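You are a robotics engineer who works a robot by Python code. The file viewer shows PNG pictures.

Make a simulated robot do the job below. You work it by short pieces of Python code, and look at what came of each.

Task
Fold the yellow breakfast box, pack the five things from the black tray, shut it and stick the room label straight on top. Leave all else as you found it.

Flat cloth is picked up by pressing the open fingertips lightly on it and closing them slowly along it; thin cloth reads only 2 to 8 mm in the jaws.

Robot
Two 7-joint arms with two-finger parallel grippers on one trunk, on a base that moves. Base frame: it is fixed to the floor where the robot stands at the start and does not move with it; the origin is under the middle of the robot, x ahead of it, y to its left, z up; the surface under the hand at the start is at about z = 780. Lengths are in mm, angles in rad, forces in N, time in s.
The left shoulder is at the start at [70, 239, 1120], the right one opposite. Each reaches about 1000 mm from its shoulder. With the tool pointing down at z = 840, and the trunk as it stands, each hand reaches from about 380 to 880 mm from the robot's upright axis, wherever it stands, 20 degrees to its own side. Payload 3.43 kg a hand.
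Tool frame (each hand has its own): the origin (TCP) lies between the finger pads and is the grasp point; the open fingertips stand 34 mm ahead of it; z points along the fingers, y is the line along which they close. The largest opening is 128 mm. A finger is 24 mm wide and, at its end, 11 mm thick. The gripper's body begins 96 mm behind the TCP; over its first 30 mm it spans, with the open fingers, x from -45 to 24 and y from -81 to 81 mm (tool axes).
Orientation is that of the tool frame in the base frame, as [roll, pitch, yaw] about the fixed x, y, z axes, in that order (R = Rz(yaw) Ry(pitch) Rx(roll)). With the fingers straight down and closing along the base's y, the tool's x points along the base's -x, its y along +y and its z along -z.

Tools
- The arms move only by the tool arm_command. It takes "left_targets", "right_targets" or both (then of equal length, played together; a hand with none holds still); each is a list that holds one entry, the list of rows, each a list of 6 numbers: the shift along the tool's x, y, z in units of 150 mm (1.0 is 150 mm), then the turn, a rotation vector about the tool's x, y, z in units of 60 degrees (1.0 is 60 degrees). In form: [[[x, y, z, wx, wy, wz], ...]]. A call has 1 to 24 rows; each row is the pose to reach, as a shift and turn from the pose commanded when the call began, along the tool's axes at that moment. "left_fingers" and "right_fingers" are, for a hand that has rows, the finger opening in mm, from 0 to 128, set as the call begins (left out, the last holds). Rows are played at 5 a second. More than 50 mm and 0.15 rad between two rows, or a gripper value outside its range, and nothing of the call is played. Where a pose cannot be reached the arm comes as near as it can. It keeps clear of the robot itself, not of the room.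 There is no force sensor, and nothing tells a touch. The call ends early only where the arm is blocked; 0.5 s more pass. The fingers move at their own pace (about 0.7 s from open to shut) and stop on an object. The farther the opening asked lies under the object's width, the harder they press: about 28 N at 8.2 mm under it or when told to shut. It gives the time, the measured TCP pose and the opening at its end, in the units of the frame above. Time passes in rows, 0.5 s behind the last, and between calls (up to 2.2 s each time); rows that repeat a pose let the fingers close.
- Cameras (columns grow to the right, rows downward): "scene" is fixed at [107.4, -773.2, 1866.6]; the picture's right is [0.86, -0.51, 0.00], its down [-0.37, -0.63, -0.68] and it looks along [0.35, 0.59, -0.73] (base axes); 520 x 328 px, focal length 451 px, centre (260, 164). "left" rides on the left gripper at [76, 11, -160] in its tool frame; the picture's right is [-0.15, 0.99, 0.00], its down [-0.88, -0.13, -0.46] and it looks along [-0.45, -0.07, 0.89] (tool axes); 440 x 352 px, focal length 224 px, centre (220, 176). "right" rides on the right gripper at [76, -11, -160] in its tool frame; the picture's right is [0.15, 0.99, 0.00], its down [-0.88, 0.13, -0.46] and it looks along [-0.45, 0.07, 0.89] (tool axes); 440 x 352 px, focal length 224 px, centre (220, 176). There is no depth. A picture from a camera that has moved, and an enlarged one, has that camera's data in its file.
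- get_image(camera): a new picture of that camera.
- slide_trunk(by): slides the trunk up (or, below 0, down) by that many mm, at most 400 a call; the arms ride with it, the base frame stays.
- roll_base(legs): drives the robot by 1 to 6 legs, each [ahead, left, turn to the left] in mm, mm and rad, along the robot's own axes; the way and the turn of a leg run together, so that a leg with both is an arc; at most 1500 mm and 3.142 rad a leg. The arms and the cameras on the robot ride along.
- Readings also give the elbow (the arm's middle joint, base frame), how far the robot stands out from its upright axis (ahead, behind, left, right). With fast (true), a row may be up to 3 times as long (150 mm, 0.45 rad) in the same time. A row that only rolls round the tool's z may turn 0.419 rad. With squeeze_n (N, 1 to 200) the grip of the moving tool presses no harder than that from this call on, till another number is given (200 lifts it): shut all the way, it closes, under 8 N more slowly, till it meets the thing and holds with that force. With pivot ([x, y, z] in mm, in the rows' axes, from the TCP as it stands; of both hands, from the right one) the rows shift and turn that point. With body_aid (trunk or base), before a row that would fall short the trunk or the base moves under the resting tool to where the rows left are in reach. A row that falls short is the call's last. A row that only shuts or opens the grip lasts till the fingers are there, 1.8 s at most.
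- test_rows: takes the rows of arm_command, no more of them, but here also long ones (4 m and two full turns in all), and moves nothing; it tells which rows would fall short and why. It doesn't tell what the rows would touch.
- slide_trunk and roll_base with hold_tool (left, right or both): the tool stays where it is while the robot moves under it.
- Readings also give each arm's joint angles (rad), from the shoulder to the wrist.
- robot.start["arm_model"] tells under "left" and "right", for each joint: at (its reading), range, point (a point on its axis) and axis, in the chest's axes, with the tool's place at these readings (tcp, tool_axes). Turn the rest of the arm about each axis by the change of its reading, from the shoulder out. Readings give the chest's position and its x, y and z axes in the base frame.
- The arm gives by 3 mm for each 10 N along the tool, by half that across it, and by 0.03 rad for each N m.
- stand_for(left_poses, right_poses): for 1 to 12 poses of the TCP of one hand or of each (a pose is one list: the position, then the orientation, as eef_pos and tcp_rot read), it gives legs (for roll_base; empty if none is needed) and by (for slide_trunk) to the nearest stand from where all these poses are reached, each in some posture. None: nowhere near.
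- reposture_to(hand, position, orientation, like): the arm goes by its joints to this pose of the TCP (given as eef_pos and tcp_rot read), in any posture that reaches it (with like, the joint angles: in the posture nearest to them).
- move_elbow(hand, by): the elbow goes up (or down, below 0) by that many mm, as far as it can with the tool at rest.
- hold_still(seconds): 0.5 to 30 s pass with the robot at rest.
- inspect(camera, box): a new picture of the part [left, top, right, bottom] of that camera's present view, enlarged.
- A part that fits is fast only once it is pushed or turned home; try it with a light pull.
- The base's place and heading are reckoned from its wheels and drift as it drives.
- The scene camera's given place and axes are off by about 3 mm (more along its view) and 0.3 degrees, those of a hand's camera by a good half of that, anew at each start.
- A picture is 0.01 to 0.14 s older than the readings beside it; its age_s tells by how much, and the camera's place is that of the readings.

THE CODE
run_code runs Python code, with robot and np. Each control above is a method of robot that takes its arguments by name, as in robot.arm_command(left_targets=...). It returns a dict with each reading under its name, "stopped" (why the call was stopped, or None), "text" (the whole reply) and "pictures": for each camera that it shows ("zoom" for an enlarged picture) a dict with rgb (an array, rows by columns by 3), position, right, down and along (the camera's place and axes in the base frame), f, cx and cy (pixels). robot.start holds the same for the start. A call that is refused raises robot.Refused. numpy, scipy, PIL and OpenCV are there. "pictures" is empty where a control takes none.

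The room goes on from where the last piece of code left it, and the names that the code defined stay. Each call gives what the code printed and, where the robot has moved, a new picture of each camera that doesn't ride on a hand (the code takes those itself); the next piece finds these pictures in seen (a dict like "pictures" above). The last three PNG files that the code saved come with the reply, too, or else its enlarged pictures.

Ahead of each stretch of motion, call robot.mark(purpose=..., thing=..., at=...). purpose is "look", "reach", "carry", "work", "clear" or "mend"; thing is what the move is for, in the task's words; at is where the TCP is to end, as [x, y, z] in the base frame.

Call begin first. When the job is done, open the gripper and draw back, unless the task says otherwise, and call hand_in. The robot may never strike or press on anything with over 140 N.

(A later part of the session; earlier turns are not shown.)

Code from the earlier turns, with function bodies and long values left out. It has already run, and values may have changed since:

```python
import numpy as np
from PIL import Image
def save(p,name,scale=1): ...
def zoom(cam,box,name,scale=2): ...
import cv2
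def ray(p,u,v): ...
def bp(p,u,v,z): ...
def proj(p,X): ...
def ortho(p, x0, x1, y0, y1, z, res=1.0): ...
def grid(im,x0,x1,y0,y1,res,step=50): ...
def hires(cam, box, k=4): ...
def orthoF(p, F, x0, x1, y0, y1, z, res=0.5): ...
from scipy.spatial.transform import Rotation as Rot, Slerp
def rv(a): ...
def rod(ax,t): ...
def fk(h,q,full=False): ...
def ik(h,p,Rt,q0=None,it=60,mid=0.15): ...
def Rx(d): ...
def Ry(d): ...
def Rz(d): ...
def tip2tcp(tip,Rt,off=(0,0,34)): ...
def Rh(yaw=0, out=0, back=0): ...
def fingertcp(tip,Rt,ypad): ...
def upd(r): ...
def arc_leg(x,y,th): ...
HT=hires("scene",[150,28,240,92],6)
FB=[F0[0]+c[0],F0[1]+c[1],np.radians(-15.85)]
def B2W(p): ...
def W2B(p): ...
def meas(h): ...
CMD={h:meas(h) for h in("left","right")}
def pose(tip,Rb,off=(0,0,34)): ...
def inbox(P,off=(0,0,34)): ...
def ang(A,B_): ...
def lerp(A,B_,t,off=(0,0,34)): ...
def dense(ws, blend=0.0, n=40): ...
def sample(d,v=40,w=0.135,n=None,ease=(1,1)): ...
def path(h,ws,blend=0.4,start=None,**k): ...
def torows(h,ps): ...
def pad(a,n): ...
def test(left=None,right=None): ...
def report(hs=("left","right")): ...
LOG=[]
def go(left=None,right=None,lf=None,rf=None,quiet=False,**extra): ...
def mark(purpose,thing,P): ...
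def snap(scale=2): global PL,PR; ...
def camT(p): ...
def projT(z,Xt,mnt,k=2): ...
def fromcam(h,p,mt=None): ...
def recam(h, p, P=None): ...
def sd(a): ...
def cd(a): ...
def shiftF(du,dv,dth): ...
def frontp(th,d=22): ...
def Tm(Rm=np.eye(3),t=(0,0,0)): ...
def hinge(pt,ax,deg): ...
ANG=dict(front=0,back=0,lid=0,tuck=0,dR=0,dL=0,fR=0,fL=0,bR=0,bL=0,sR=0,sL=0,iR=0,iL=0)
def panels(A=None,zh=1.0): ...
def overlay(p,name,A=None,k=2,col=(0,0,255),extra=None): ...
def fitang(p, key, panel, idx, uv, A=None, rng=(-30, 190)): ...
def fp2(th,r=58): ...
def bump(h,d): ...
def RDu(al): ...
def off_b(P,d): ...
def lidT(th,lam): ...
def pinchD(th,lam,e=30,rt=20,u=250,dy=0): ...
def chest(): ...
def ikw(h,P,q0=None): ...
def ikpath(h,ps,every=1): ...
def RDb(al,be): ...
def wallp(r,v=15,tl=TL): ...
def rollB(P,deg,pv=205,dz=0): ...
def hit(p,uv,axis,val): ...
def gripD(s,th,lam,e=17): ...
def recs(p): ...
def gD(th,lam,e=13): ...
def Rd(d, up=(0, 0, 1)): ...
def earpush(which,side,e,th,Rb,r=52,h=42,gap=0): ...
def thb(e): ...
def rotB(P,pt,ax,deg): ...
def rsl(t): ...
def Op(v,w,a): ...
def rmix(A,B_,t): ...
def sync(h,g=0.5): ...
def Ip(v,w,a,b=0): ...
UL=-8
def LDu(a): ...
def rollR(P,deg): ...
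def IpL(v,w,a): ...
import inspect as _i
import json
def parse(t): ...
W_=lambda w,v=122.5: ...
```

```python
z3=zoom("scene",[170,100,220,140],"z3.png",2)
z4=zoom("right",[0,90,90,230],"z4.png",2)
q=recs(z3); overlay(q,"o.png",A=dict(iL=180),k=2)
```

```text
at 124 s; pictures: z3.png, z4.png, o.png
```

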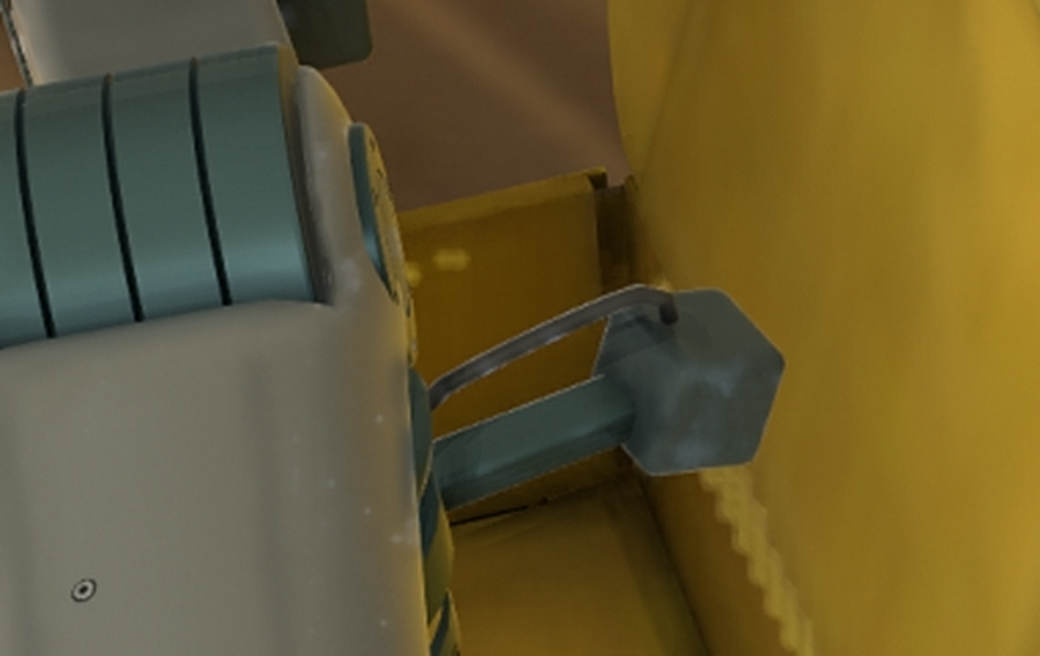

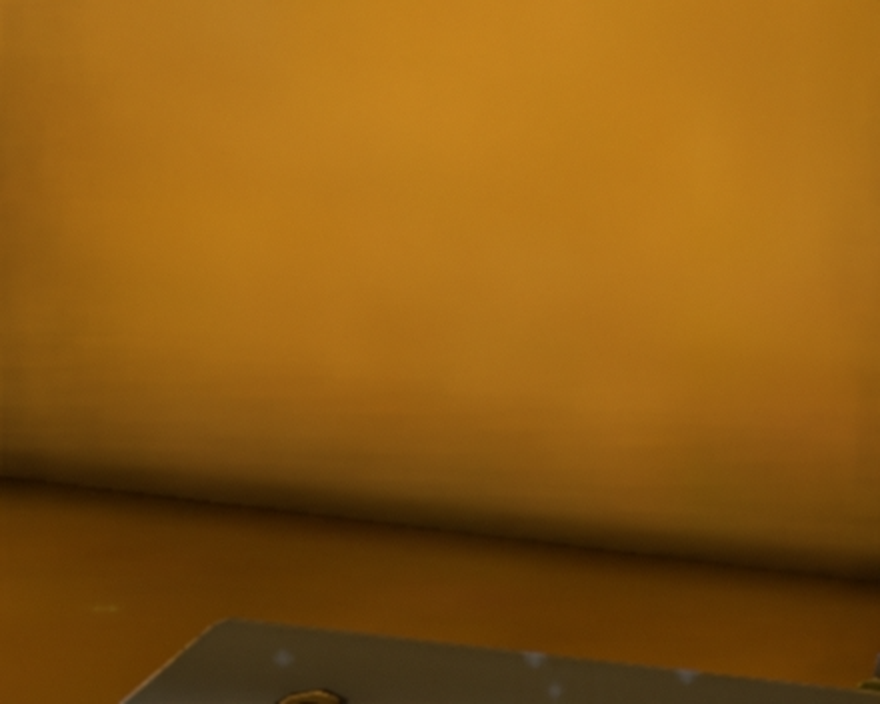

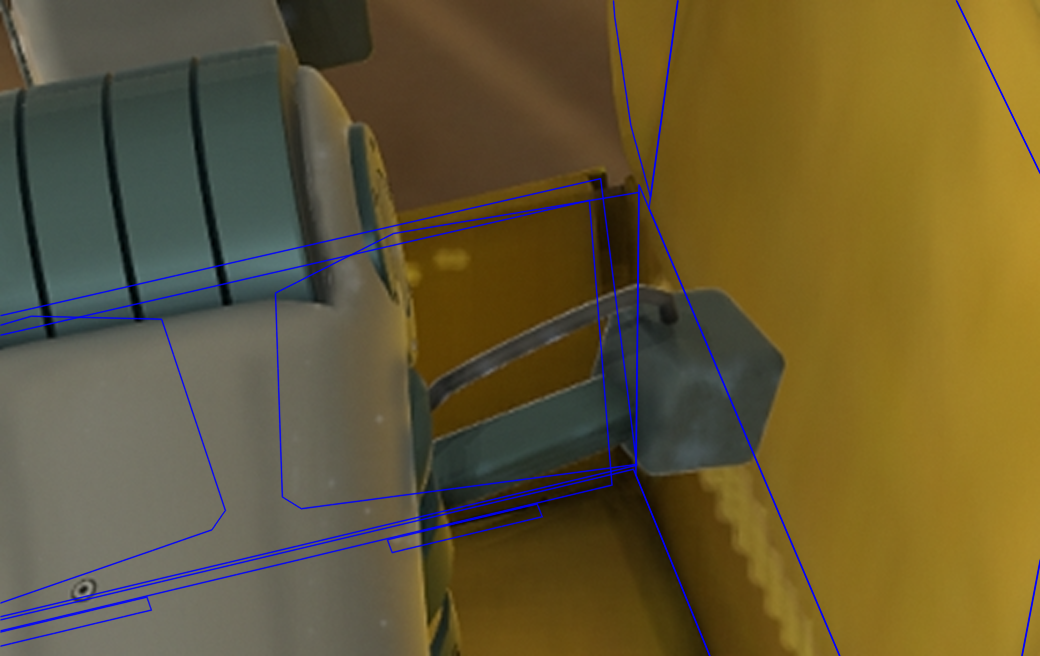

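```python
ANG.update(iL=180,fL=90,bL=90)
HT2=hires("scene",[160,24,244,96],k=6)
Image.fromarray(cv2.resize(HT2["rgb"],None,fx=2,fy=2,interpolation=cv2.INTER_CUBIC)).save("t.png")
print(HT["rgb"].shape, HT["f"], HT2["rgb"].shape)
Image.fromarray(cv2.resize(HT["rgb"],None,fx=2,fy=2,interpolation=cv2.INTER_CUBIC)).save("t0.png")
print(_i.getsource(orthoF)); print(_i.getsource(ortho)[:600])
```

```text
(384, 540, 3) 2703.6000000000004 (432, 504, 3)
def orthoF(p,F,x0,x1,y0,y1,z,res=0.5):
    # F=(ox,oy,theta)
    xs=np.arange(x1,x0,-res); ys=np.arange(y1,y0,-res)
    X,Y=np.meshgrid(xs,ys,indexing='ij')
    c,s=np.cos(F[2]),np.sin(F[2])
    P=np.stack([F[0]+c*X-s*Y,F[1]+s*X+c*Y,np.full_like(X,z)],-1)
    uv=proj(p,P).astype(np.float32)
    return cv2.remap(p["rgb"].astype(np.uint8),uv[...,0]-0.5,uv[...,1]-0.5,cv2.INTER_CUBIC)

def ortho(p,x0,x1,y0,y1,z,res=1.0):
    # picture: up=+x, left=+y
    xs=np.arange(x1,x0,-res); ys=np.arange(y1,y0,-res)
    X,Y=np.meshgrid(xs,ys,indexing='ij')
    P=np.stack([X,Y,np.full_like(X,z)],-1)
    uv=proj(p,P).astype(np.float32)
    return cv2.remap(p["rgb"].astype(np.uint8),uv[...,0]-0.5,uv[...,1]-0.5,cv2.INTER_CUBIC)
at 124 s; pictures: t.png, t0.png
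```

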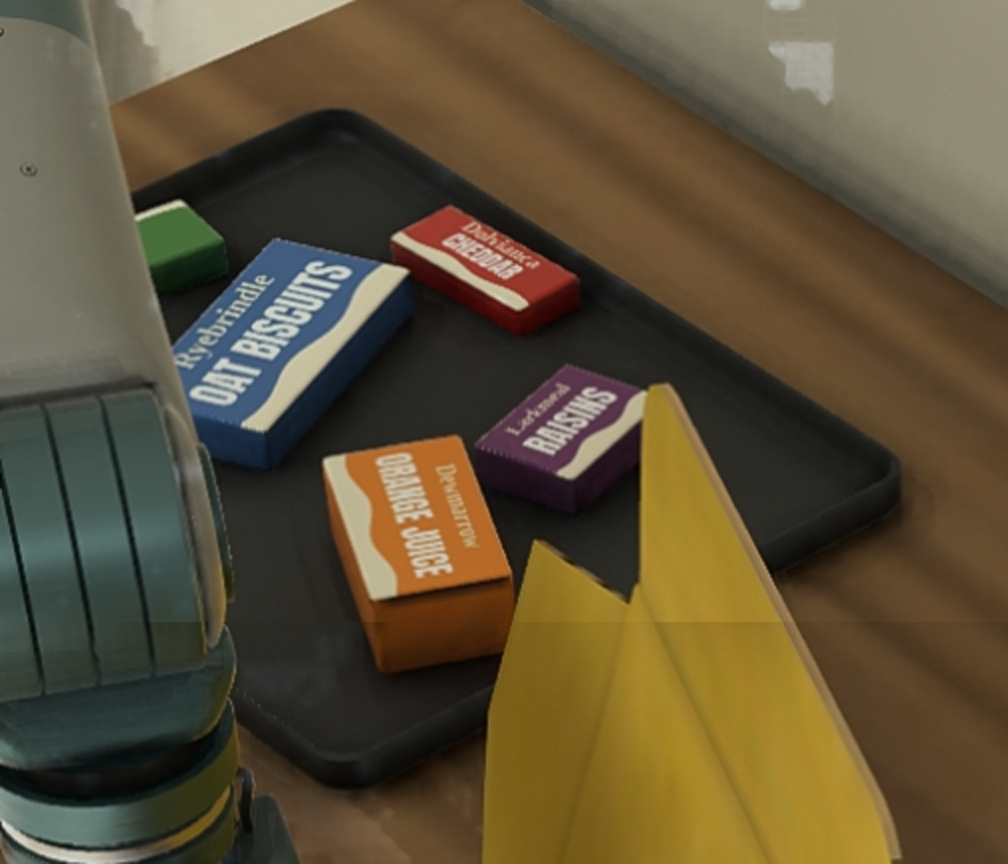

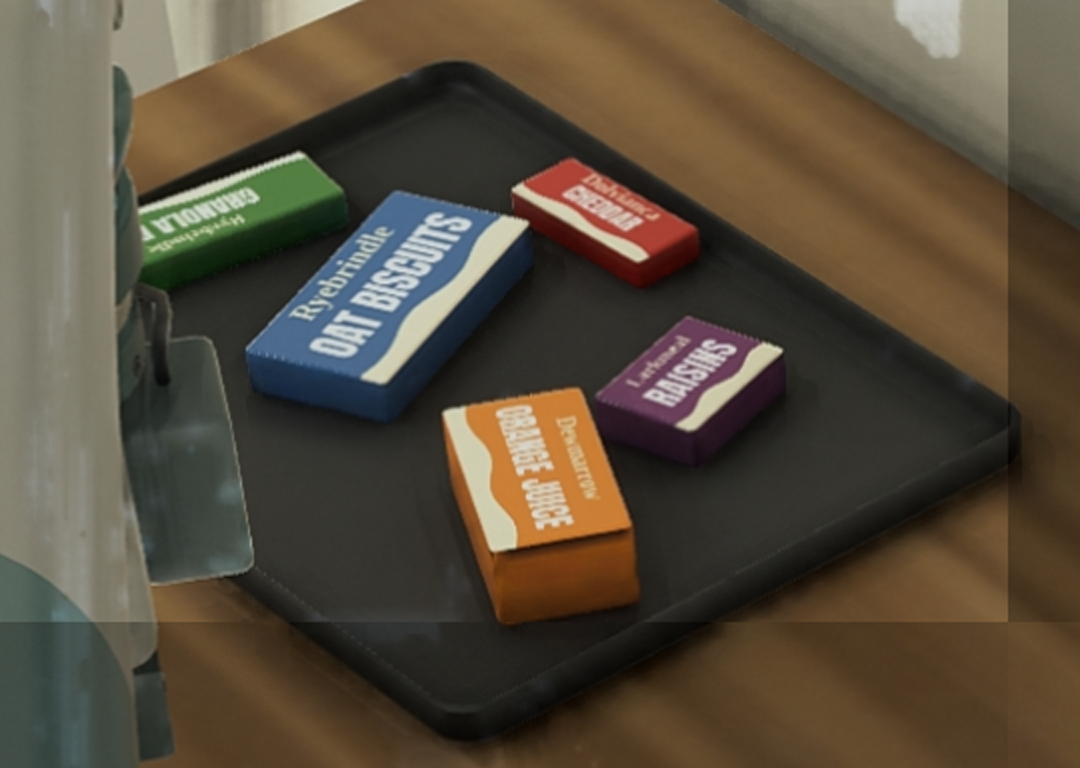

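```python
q=recs(HT)
D={"juice":([(443,409),(580,387),(634,529),(492,553)],[(2,(638,600)),(3,(502,625))]),
"oat":([(396,191),(530,220),(387,385),(247,353)],[(2,(390,422)),(3,(250,389)),(1,(533,256))]),
"cheddar":([(568,157),(699,229),(640,263),(512,190)],[(2,(642,289)),(1,(700,255))]),
"raisins":([(689,316),(784,346),(692,432),(596,398)],[(2,(694,467)),(1,(786,382)),(3,(598,432))]),
"granola":([(302,152),(345,196),(162,262),(125,216)],[(1,(347,224)),(2,(165,290))])}
IT={}
for n,(top,bot) in D.items():
    hs=[]
    for i,uv in bot:
        b=hit(q,np.array(uv)/2,2,3.)
        h=min(np.arange(5,70,.5),key=lambda h:np.linalg.norm(hit(q,np.array(top[i])/2,2,3+h)[:2]-b[:2])); hs.append(h)
    h=np.mean(hs); T=np.array([hit(q,np.array(uv)/2,2,3+h) for uv in top])[:,:2]
    e1=(T[1]-T[0]+T[2]-T[3])/2; e2=(T[3]-T[0]+T[2]-T[1])/2
    if np.linalg.norm(e1)<np.linalg.norm(e2): e1,e2=e2,e1
    a=np.degrees(np.arctan2(e1[1],e1[0])); a=(a+90)%180-90
    IT[n]=dict(c=T.mean(0),L=np.linalg.norm(e1),W=np.linalg.norm(e2),h=h,a=a)
    print(n,hs,T.mean(0).round(1),"L,W",np.linalg.norm(e1).round(1),np.linalg.norm(e2).round(1),"ang",round(a,1))
for uv in[(455,58),(1022,415),(470,735)]: print(hit(q,np.array(uv)/2,2,12.).round())
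print(W2B(np.array([-56.6,377.6,780])), np.degrees(-0.283-FB[2]))
```

```text
juice [np.float64(28.5), np.float64(29.0)] [144.1 457.1] L,W 86.3 47.4 ang 87.1
oat [np.float64(15.0), np.float64(14.5), np.float64(15.0)] [126.9 603.2] L,W 110.9 54.3 ang 49.1
cheddar [np.float64(10.5), np.float64(10.5)] [211.9 632. ] L,W 70.0 29.0 ang -63.0
raisins [np.float64(14.0), np.float64(14.5), np.float64(14.0)] [212.3 515.7] L,W 58.4 39.8 ang 41.3
granola [np.float64(11.5), np.float64(11.5)] [ 86.3 678.3] L,W 73.1 35.0 ang 15.9
[186. 754.  12.]
[315. 459.  12.]
[ 92. 349.  12.]
[-505.56973543   41.37012108    0.        ] -4.794705602202297
at 124 s; pictures: none, as the robot has not moved
```

```python
for n,yaw in (("juice",87),("oat",49),("cheddar",117),("cheddar",-63),("raisins",41),("granola",16)):
    c=IT[n]["c"]; P=pose((c[0],c[1],5),Rh(yaw))
    ps=path("left",[pose((-8,123,110),Rh(0)),pose((c[0],c[1],110),Rh(yaw)),P],n=24)
    print(n,yaw,robot.test_rows(left_targets=torows("left",ps))["text"][:260])
```

```text
juice 87 every row is in reach
oat 49 every row is in reach
cheddar 117 every row is in reach
cheddar -63 left hand would fall short: row 13, 14, 15, 16, 17, 18, 19, 20, 21, 22, 23, 24 (row 13: joint 7 at its end (1 is at the shoulder); short by 6.0 mm and 0.017 rad; another posture of the arm reaches the last pose; with body_aid the robot looks for a place from w
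raisins 41 every row is in reach
granola 16 every row is in reach
at 124 s; pictures: scene
```

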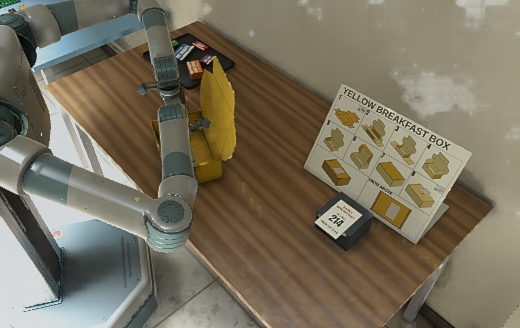

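```python
c=IT["juice"]["c"]
HJ=pose((c[0],c[1],105),Rh(87))
pl=path("left",[pose((-8,123,112),Rh(4)),pose((20,270,125),Rh(40)),HJ],v=44,w=0.14,blend=0.3)
RP=pose((50,-290,190),Rh(-110))
pr=path("right",[pose((-20,-122.5,115),Ry(-3)@Rh(-175)),RP],v=40,w=0.13,blend=0.3,n=len(pl))
test(left=pl,right=pr)
print([inbox(p)[0].round().tolist() for p in pl]); print([inbox(p)[0].round().tolist() for p in pr])
```

```text
n 14 every row is in reach
[[-8.0, 123.0, 27.0], [-8.0, 123.0, 71.0], [-5.0, 138.0, 108.0], [1.0, 170.0, 116.0], [7.0, 203.0, 119.0], [14.0, 235.0, 122.0], [25.0, 268.0, 123.0], [41.0, 300.0, 121.0], [61.0, 332.0, 118.0], [82.0, 363.0, 115.0], [103.0, 395.0, 112.0], [124.0, 427.0, 108.0], [138.0, 448.0, 106.0], [144.0, 457.0, 105.0]]
[[-12.0, -122.0, 36.0], [-16.0, -122.0, 70.0], [-17.0, -127.0, 103.0], [-11.0, -143.0, 120.0], [-5.0, -159.0, 131.0], [2.0, -175.0, 139.0], [9.0, -192.0, 146.0], [16.0, -208.0, 153.0], [23.0, -225.0, 161.0], [30.0, -241.0, 168.0], [37.0, -258.0, 176.0], [43.0, -274.0, 183.0], [48.0, -285.0, 188.0], [50.0, -290.0, 190.0]]
at 124 s; pictures: scene
```

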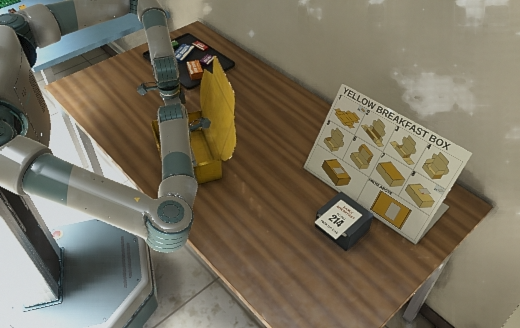

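```python
pr=[CMD["right"]]+path("right",[pose((-16,-122.5,120),Ry(-3)@Rh(-175)),RP],v=40,w=0.13,blend=0.3,n=len(pl)-1)
mark("reach","orange juice",HJ)
go(left=pl,right=pr,lf=74,rf=40); snap()
```

```text
EXTRA: ["left joints allow a turn about the tool's z of: [1.92, -4.014]", "right joints allow a turn about the tool's z of: [3.316, -2.618]"]
left tip [143.6 456.4 106. ] meas-cmd [-0.5 -0.9  1. ] rot [ 0.004  0.001 -0.002] open 74.4 q [ 1.71  1.07 -1.8   1.6  -1.51  1.46 -1.03]
right tip [  48.9 -290.2  189.8] meas-cmd [-1.1 -0.2 -0.2] rot [ 0.001 -0.002 -0.004] open 39.6 q [ 1.57  0.87 -1.36  1.87 -1.51  1.76 -0.3 ]
at 128 s; pictures: scene, l.png, r.png
```

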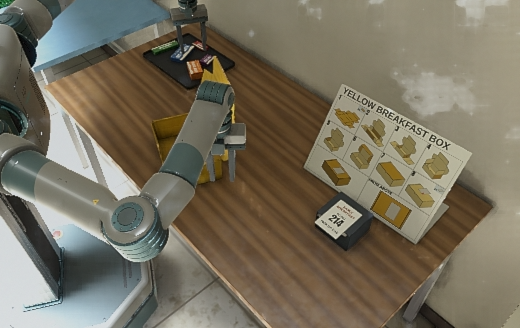

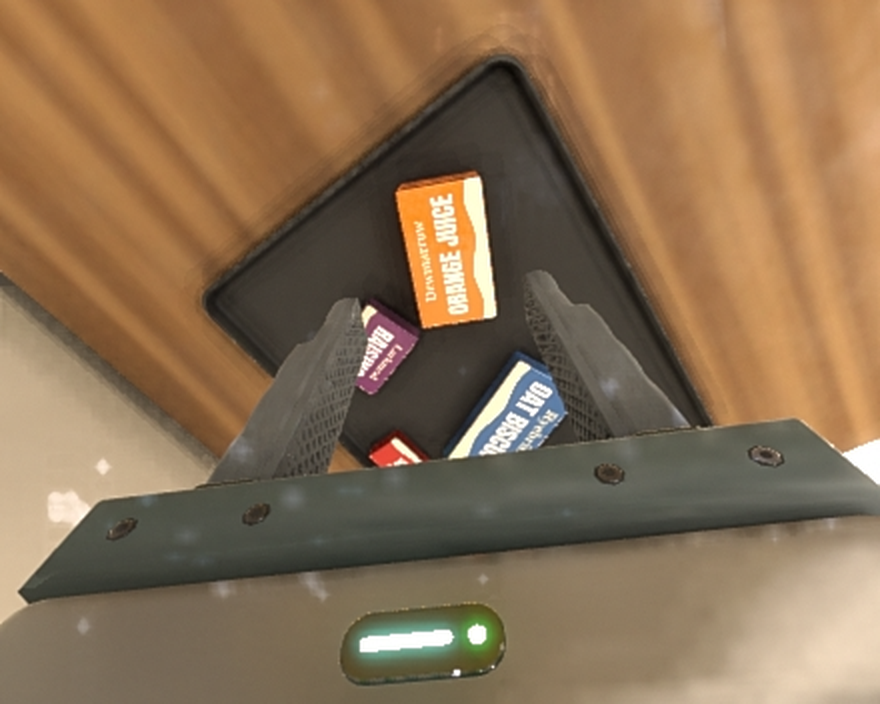

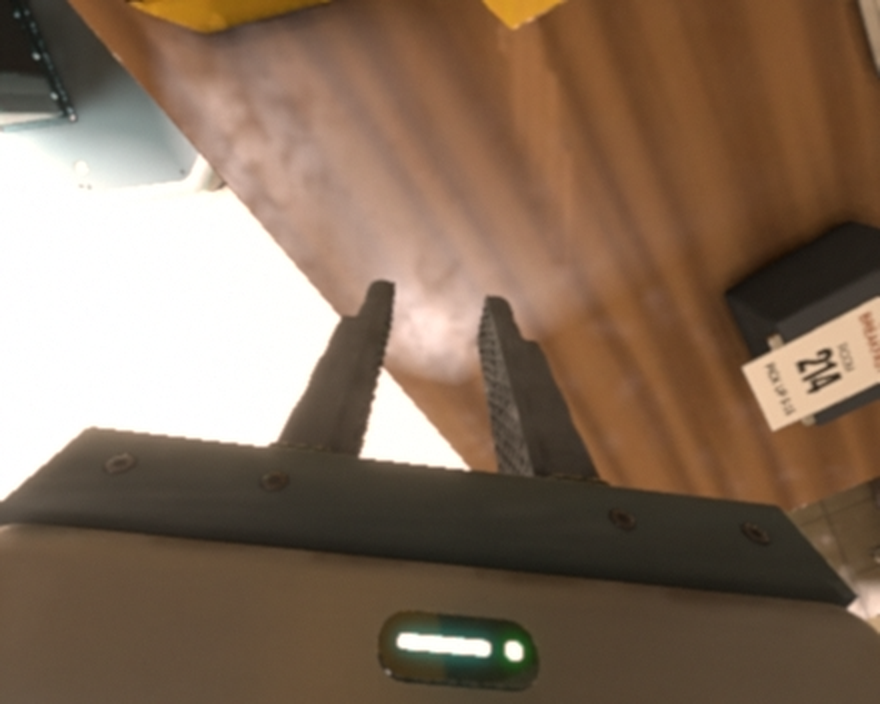

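```python
HT3=hires("scene",[140,24,244,96],k=6)
Image.fromarray(cv2.resize(HT3["rgb"],None,fx=2,fy=2,interpolation=cv2.INTER_CUBIC)).save("t.png")
zl=zoom("left",[160,75,310,235],"z1.png",2); ZL1=recam("left",zl,meas("left"))
ZR1=recam("right",zoom("right",[330,100,440,230],"z2.png",2),meas("right"))
```

```text
at 128 s; pictures: t.png, z1.png, z2.png
```

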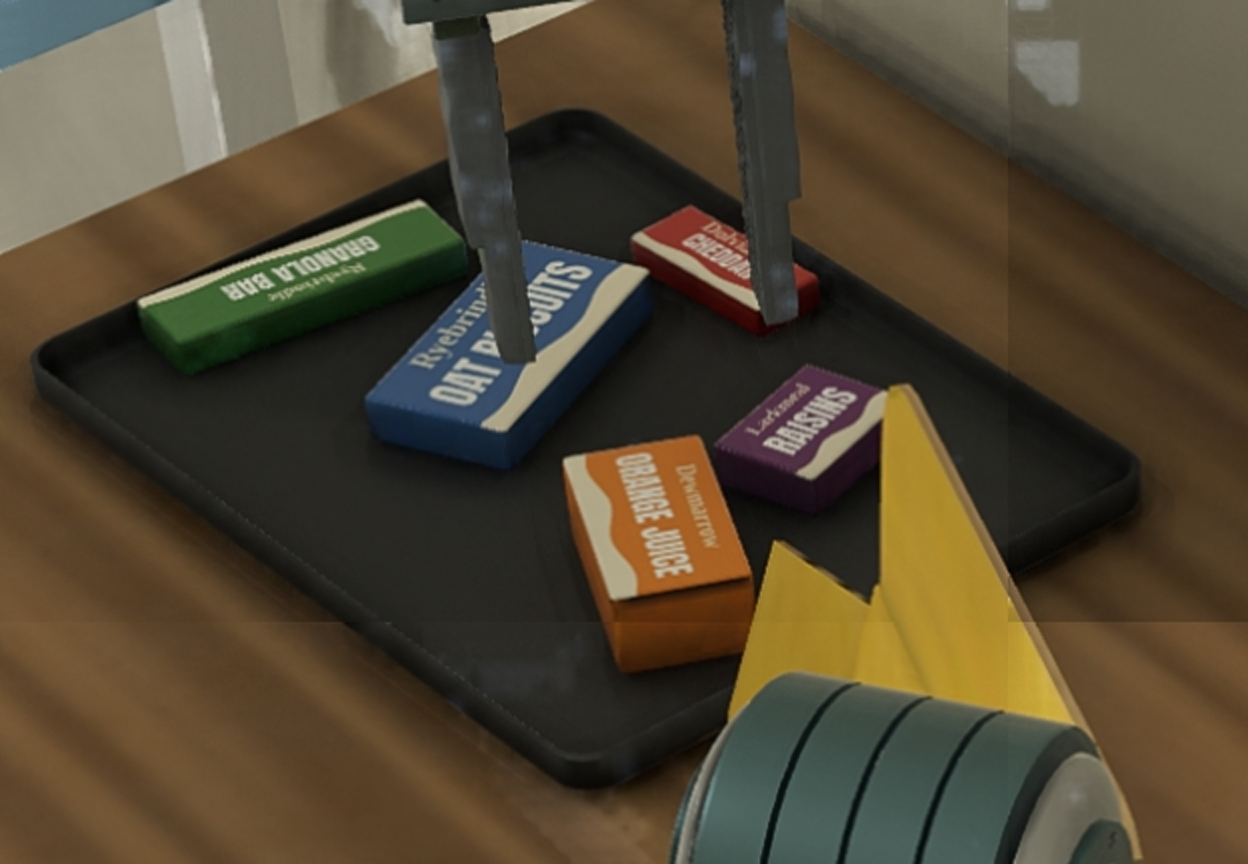

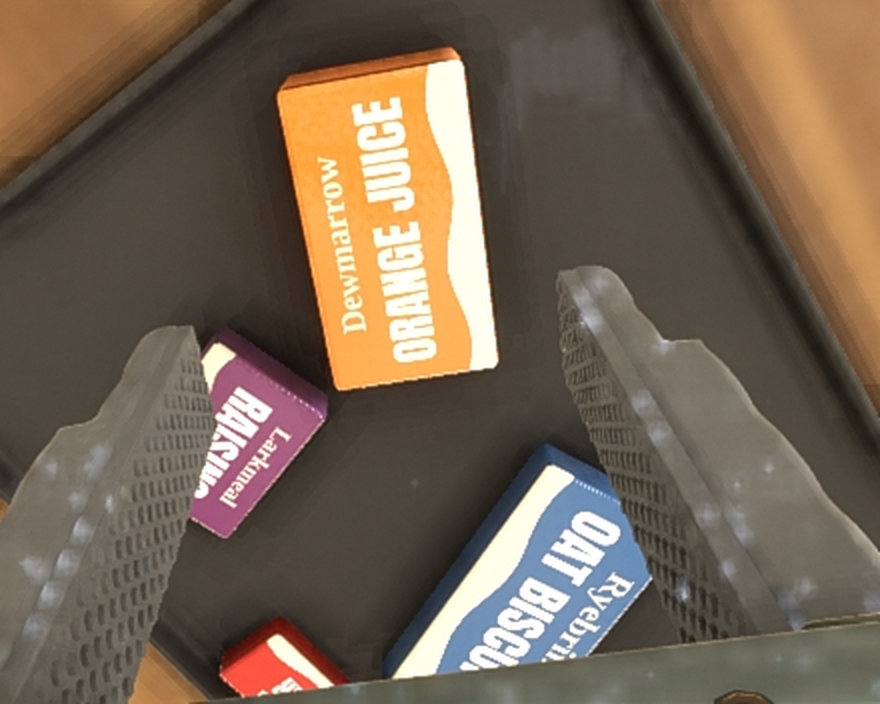

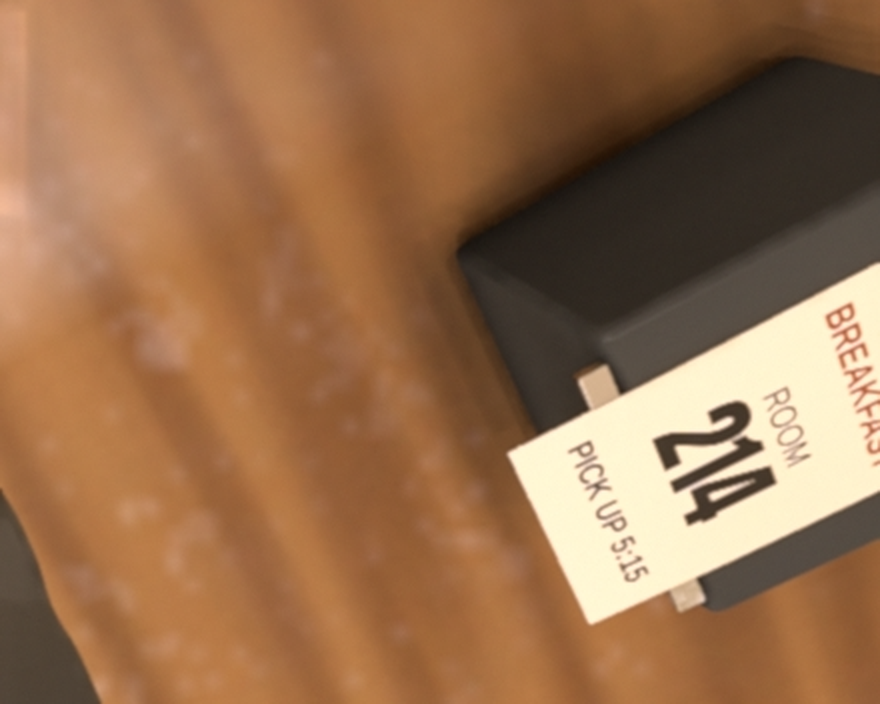

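```python
def tri(obs):
    A=np.zeros((3,3)); b=np.zeros(3); rs=[]
    for p,uv in obs:
        o,d=ray(p,*uv); d=np.array(d)/np.linalg.norm(d); M=np.eye(3)-np.outer(d,d); A+=M; b+=M@o; rs.append((M,o))
    X=np.linalg.solve(A,b); return W2B(X),[round(float(np.linalg.norm(M@(X-o))),1) for M,o in rs]
q=recs(HT3); H=lambda *a:np.array(a)/2
for nm,a,b in (("juice nearL",(611,601),(463,59)),("juice nearR",(751,577),(278,91)),("juice farL",(562,458),(498,367)),("juice farR",(699,435),(336,392)),
               ("oat near",(506,434),(548,462)),("rais left",(715,447),(326,420)),("rais far",(808,364),(226,538)),("ched near",(759,312),(277,632))):
    X,e=tri([(q,H(*a)),(ZL1,H(*b))]); print(nm,X.round(1),e)
def rect(T):
    T=np.array(T)[:,:2]; e1=(T[1]-T[0]+T[2]-T[3])/2; e2=(T[3]-T[0]+T[2]-T[1])/2
    if np.linalg.norm(e1)<np.linalg.norm(e2): e1,e2=e2,e1
    a=np.degrees(np.arctan2(e1[1],e1[0])); return dict(c=T.mean(0).round(1),L=round(np.linalg.norm(e1),1),W=round(np.linalg.norm(e2),1),a=round((a+45)%180-45,1))
for h in (32,35): print(h,rect([hit(ZL1,H(*uv),2,h) for uv in((463,59),(278,91),(336,392),(498,367))]))
print("granola",rect([hit(q,H(*uv),2,15) for uv in((423,199),(465,243),(183,345),(137,301))]))
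```

```text
juice nearL [115.2 411.   35.6] [2.0, 2.0]
juice nearR [162.3 409.5  34.1] [1.7, 1.7]
juice farL [118.9 494.4  37.2] [2.2, 2.2]
juice farR [166.5 494.2  34.9] [2.1, 2.1]
oat near [107.5 535.5  23.8] [2.3, 2.3]
rais left [174.3 510.5  17.8] [2.5, 2.5]
rais far [217.6 547.4  18. ] [2.8, 2.8]
ched near [211.7 592.8  13.3] [2.7, 2.7]
32 {'c': array([138.8, 453.7]), 'L': np.float64(85.8), 'W': np.float64(48.1), 'a': np.float64(87.5)}
35 {'c': array([138.7, 452.9]), 'L': np.float64(84.8), 'W': np.float64(47.5), 'a': np.float64(87.5)}
granola {'c': array([ 66.7, 672.6]), 'L': np.float64(114.2), 'W': np.float64(35.0), 'a': np.float64(15.8)}
at 128 s; pictures: none, as the robot has not moved
```

```python
DS=np.array([-5.3,-3.6])
GJ=pose((138.8,453.4,10),Rh(87.5))
mark("reach","orange juice",GJ)
go(left=path("left",[pose((138.8,453.4,60),Rh(87.5)),GJ],v=36,blend=0.3),lf=68,quiet=True)
go(left=[GJ],lf=0,squeeze_n=15); snap()
```

```text
EXTRA: ["left joints allow a turn about the tool's z of: [1.92, -4.014]"]
EXTRA: ["left joints allow a turn about the tool's z of: [1.92, -4.014]"]
left tip [139.7 453.8   9.8] meas-cmd [ 1.1  0.3 -0.2] rot [ 0.001  0.005 -0.001] open 47.9 q [ 1.56  1.05 -1.84  1.57 -1.58  1.29 -1.01]
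right tip [  49.  -290.2  189.7] meas-cmd [-1.  -0.2 -0.3] rot [-0.001 -0.001 -0.004] open 39.6 q [ 1.57  0.87 -1.36  1.87 -1.52  1.76 -0.3 ]
at 131 s; pictures: scene, l.png, r.png
```

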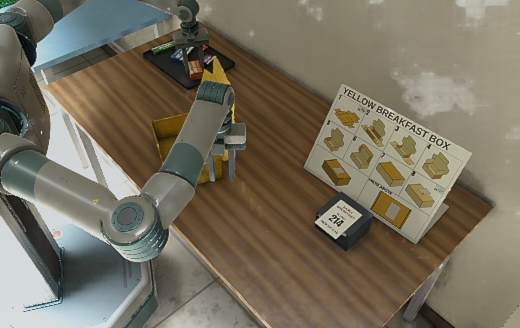

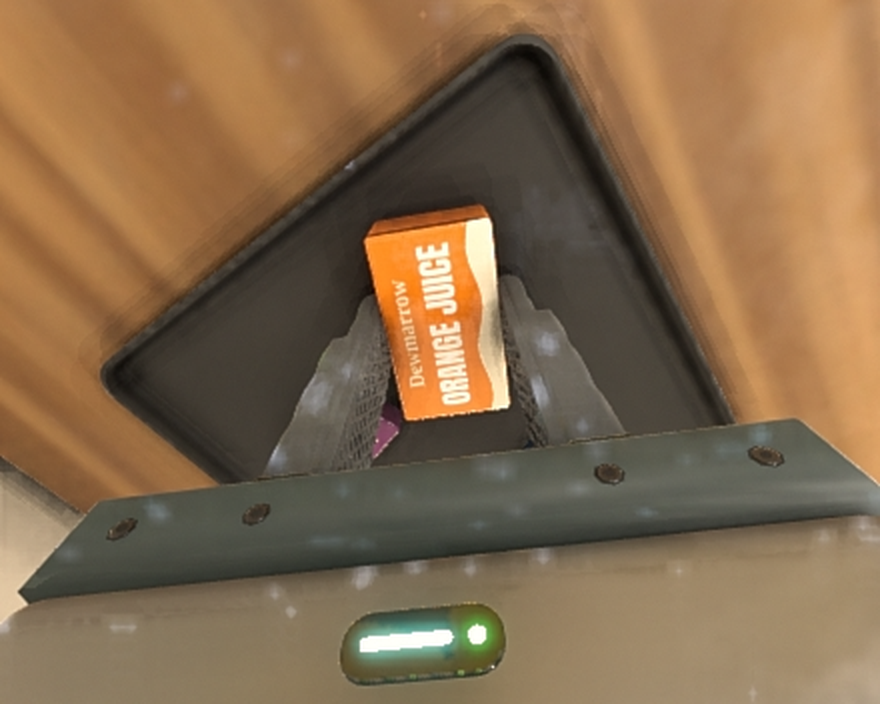

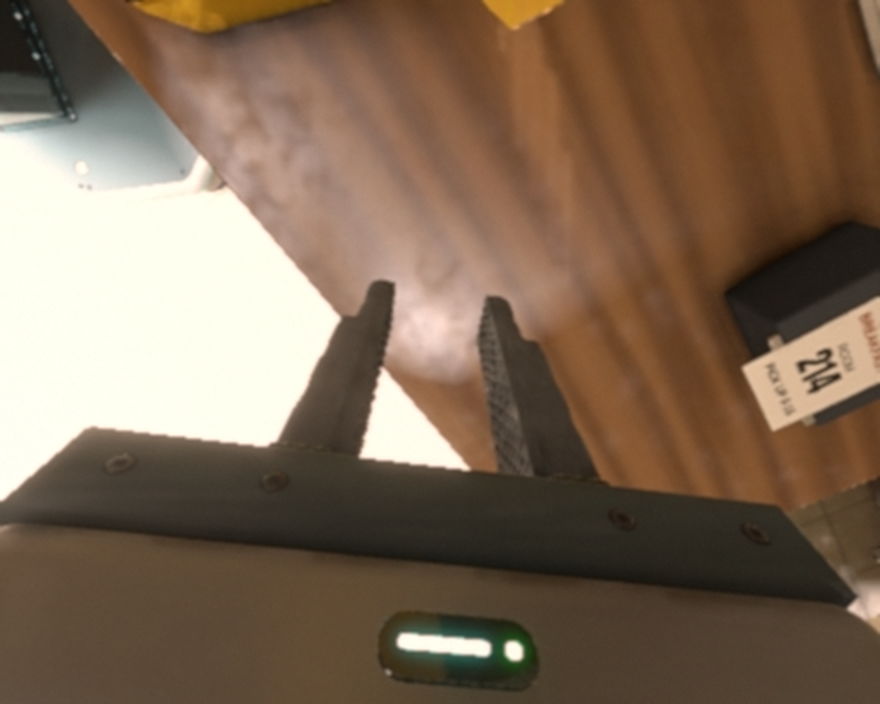

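```python
def carry(G,yaw0,dest,yaw1,wc=116):
    t=inbox(G)[0]; f=lambda x:yaw0+(yaw1-yaw0)*x
    ws=[pose((t[0]-4,t[1]-8,75),Rh(f(.03))),pose((min(dest[0],22),245,wc+4),Rh(f(.55))),pose((dest[0],dest[1],wc+2),Rh(yaw1)),pose(dest,Rh(yaw1))]
    return path("left",ws,v=44,w=0.14,blend=0.27)
def show(ps): print([inbox(p)[0].round().astype(int).tolist() for p in ps])
PJ=(20,2,10.3)
ps=carry(GJ,87.5,PJ,0,wc=122); show(ps); test(left=ps)
```

```text
[[138, 451, 31], [132, 440, 69], [113, 408, 84], [94, 374, 93], [75, 341, 102], [56, 307, 110], [38, 273, 118], [26, 235, 123], [20, 193, 125], [20, 152, 125], [20, 110, 125], [20, 69, 125], [20, 27, 120], [20, 2, 91], [20, 2, 50], [20, 2, 23], [20, 2, 10]]
n 17 every row is in reach
at 131 s; pictures: scene
```

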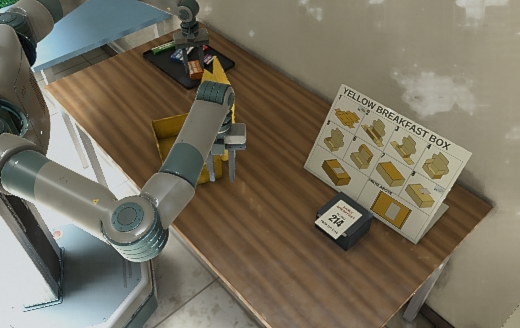

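```python
mark("carry","orange juice",ps[-1])
go(left=ps); snap()
```

```text
EXTRA: ["left joints allow a turn about the tool's z of: [1.396, -4.538]"]
left tip [19.1  2.4 11.6] meas-cmd [-0.7  0.3  1.3] rot [0.002 0.006 0.003] open 47.9 q [ 1.54  0.29 -1.81  1.84 -1.67  1.34 -1.49]
right tip [  47.9 -291.9  187.8] meas-cmd [-2.2 -2.  -2.2] rot [ 0.001 -0.002 -0.004] open 39.6 q [ 1.57  0.87 -1.36  1.87 -1.51  1.77 -0.29]
at 135 s; pictures: scene, l.png, r.png
```

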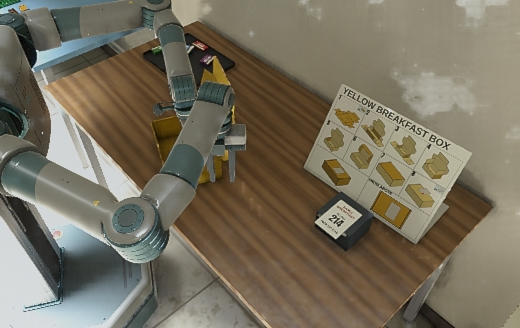

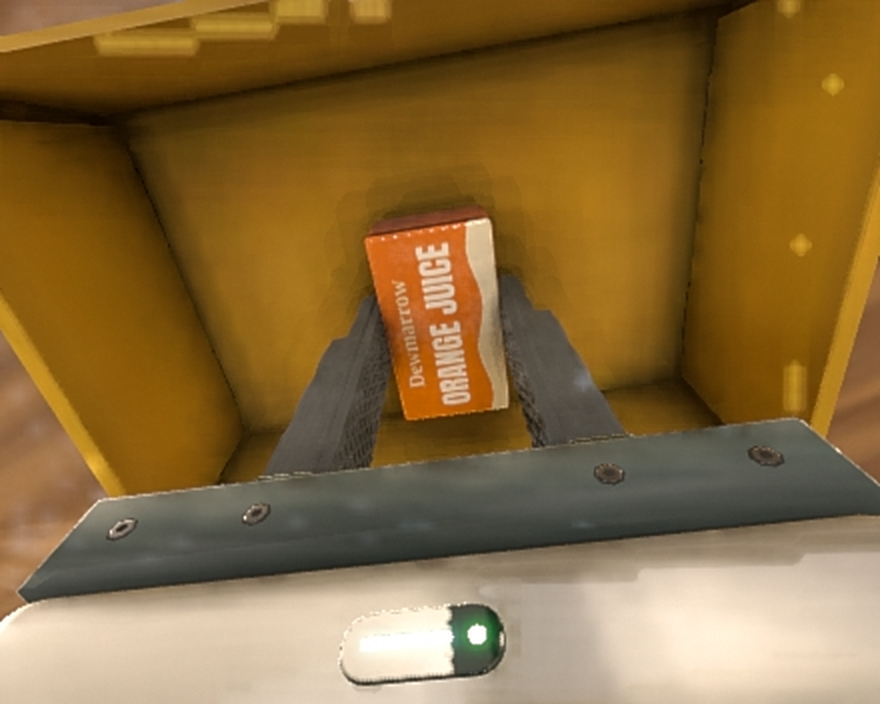

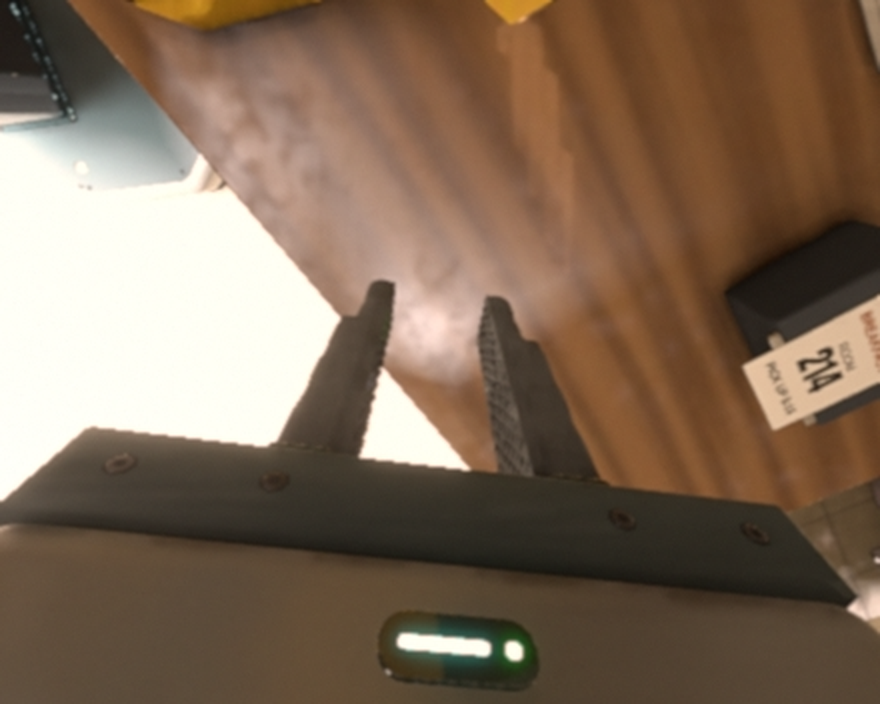

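```python
q=recam("left",PL,meas("left")); overlay(q,"o.png",k=3)
zoom("left",[40,40,160,230],"z1.png",2); zoom("left",[300,0,440,220],"z2.png",2)
```

```text
at 135 s; pictures: o.png, z1.png, z2.png
```

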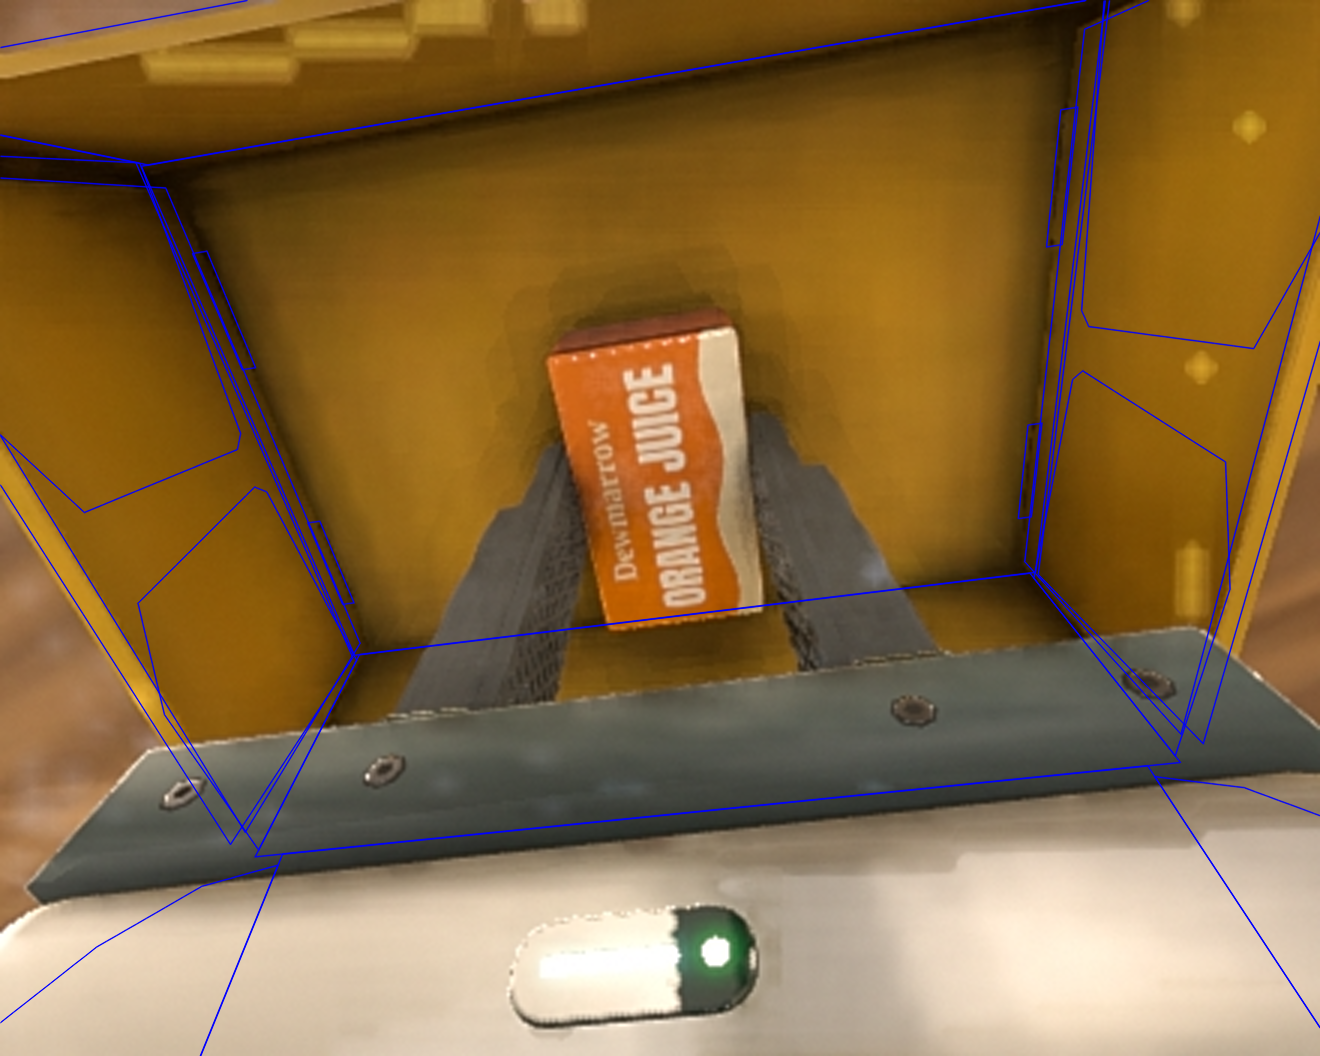

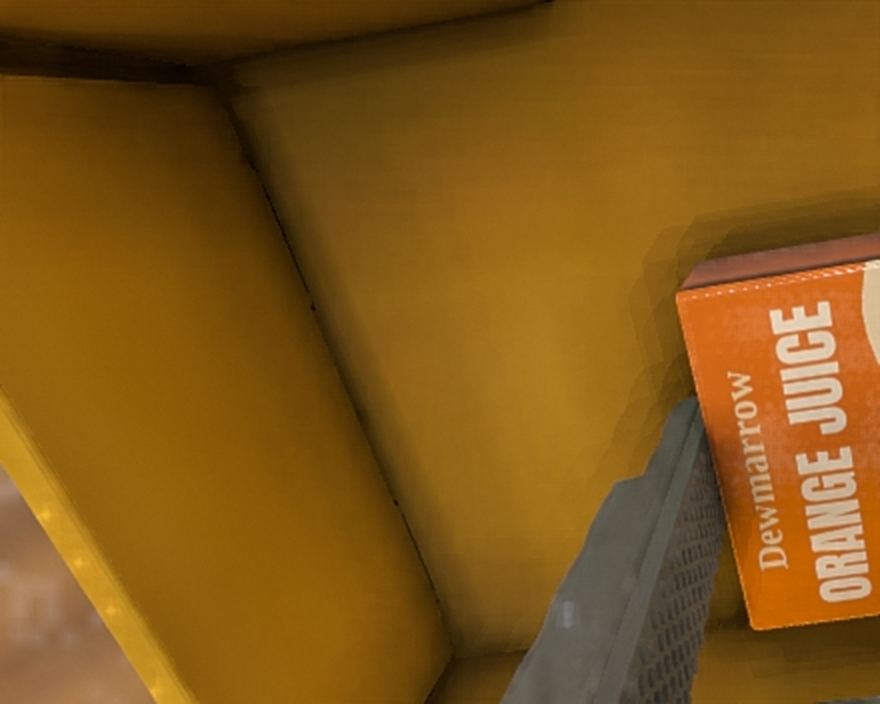

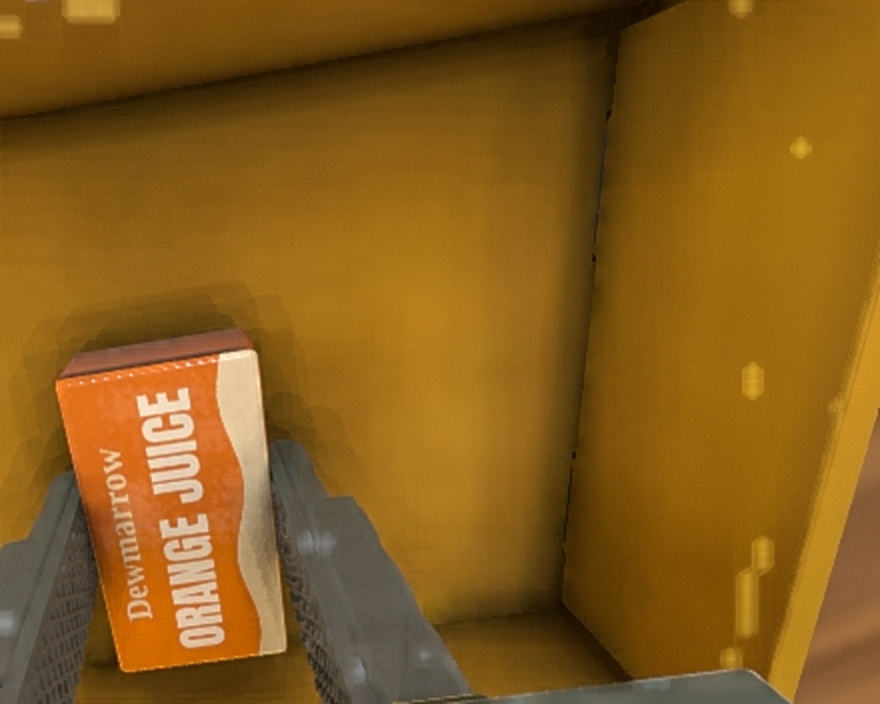

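```python
def back(dest_c,yaw1,hover=70,first=1.5):
    t,Rb=inbox(CMD["left"]); yaw0=np.degrees(np.arctan2(-Rb[1,0],-Rb[0,0])); f=lambda x:yaw0+(yaw1-yaw0)*x
    P0=off_b(CMD["left"],(0,0,-first))
    ws=[pose((t[0],t[1],122),Rh(yaw0)),pose((min(t[0],22),245,120),Rh(f(.4))),pose((dest_c[0],dest_c[1],hover),Rh(yaw1))]
    return [P0]+path("left",ws,v=44,w=0.14,blend=0.25,start=P0)
ps=back((122,597),49); show(ps); test(left=ps)
mark("clear","orange juice",pose((20,2,100),Rh(0)))
go(left=ps[:1],lf=74,quiet=True)
mark("reach","oat biscuits",ps[-1])
go(left=ps[1:]); snap()
zl=zoom("left",[140,70,320,235],"z1.png",2); ZL2=recam("left",zl,meas("left"))
```

```text
[[20, 2, 9], [20, 2, 30], [20, 2, 74], [20, 13, 113], [20, 55, 121], [20, 98, 121], [20, 141, 121], [20, 184, 120], [23, 227, 119], [30, 270, 115], [40, 311, 110], [51, 353, 105], [63, 394, 99], [75, 435, 93], [87, 476, 87], [99, 517, 81], [111, 558, 76], [118, 585, 72], [122, 597, 70]]
n 19 every row is in reach
EXTRA: ["left joints allow a turn about the tool's z of: [1.396, -4.538]"]
EXTRA: ["left joints allow a turn about the tool's z of: [0.873, -4.887]"]
left tip [122.4 598.9  71.1] meas-cmd [0.6 1.9 1.1] rot [ 0.001  0.006 -0.006] open 73.5 q [ 1.66  1.23 -1.81  1.41 -1.52  1.42 -2.03]
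right tip [  48.7 -288.5  190.1] meas-cmd [-1.4  1.6  0.1] rot [-0.001 -0.001 -0.004] open 39.6 q [ 1.57  0.87 -1.36  1.87 -1.51  1.77 -0.3 ]
at 141 s; pictures: scene, l.png, r.png, z1.png
```

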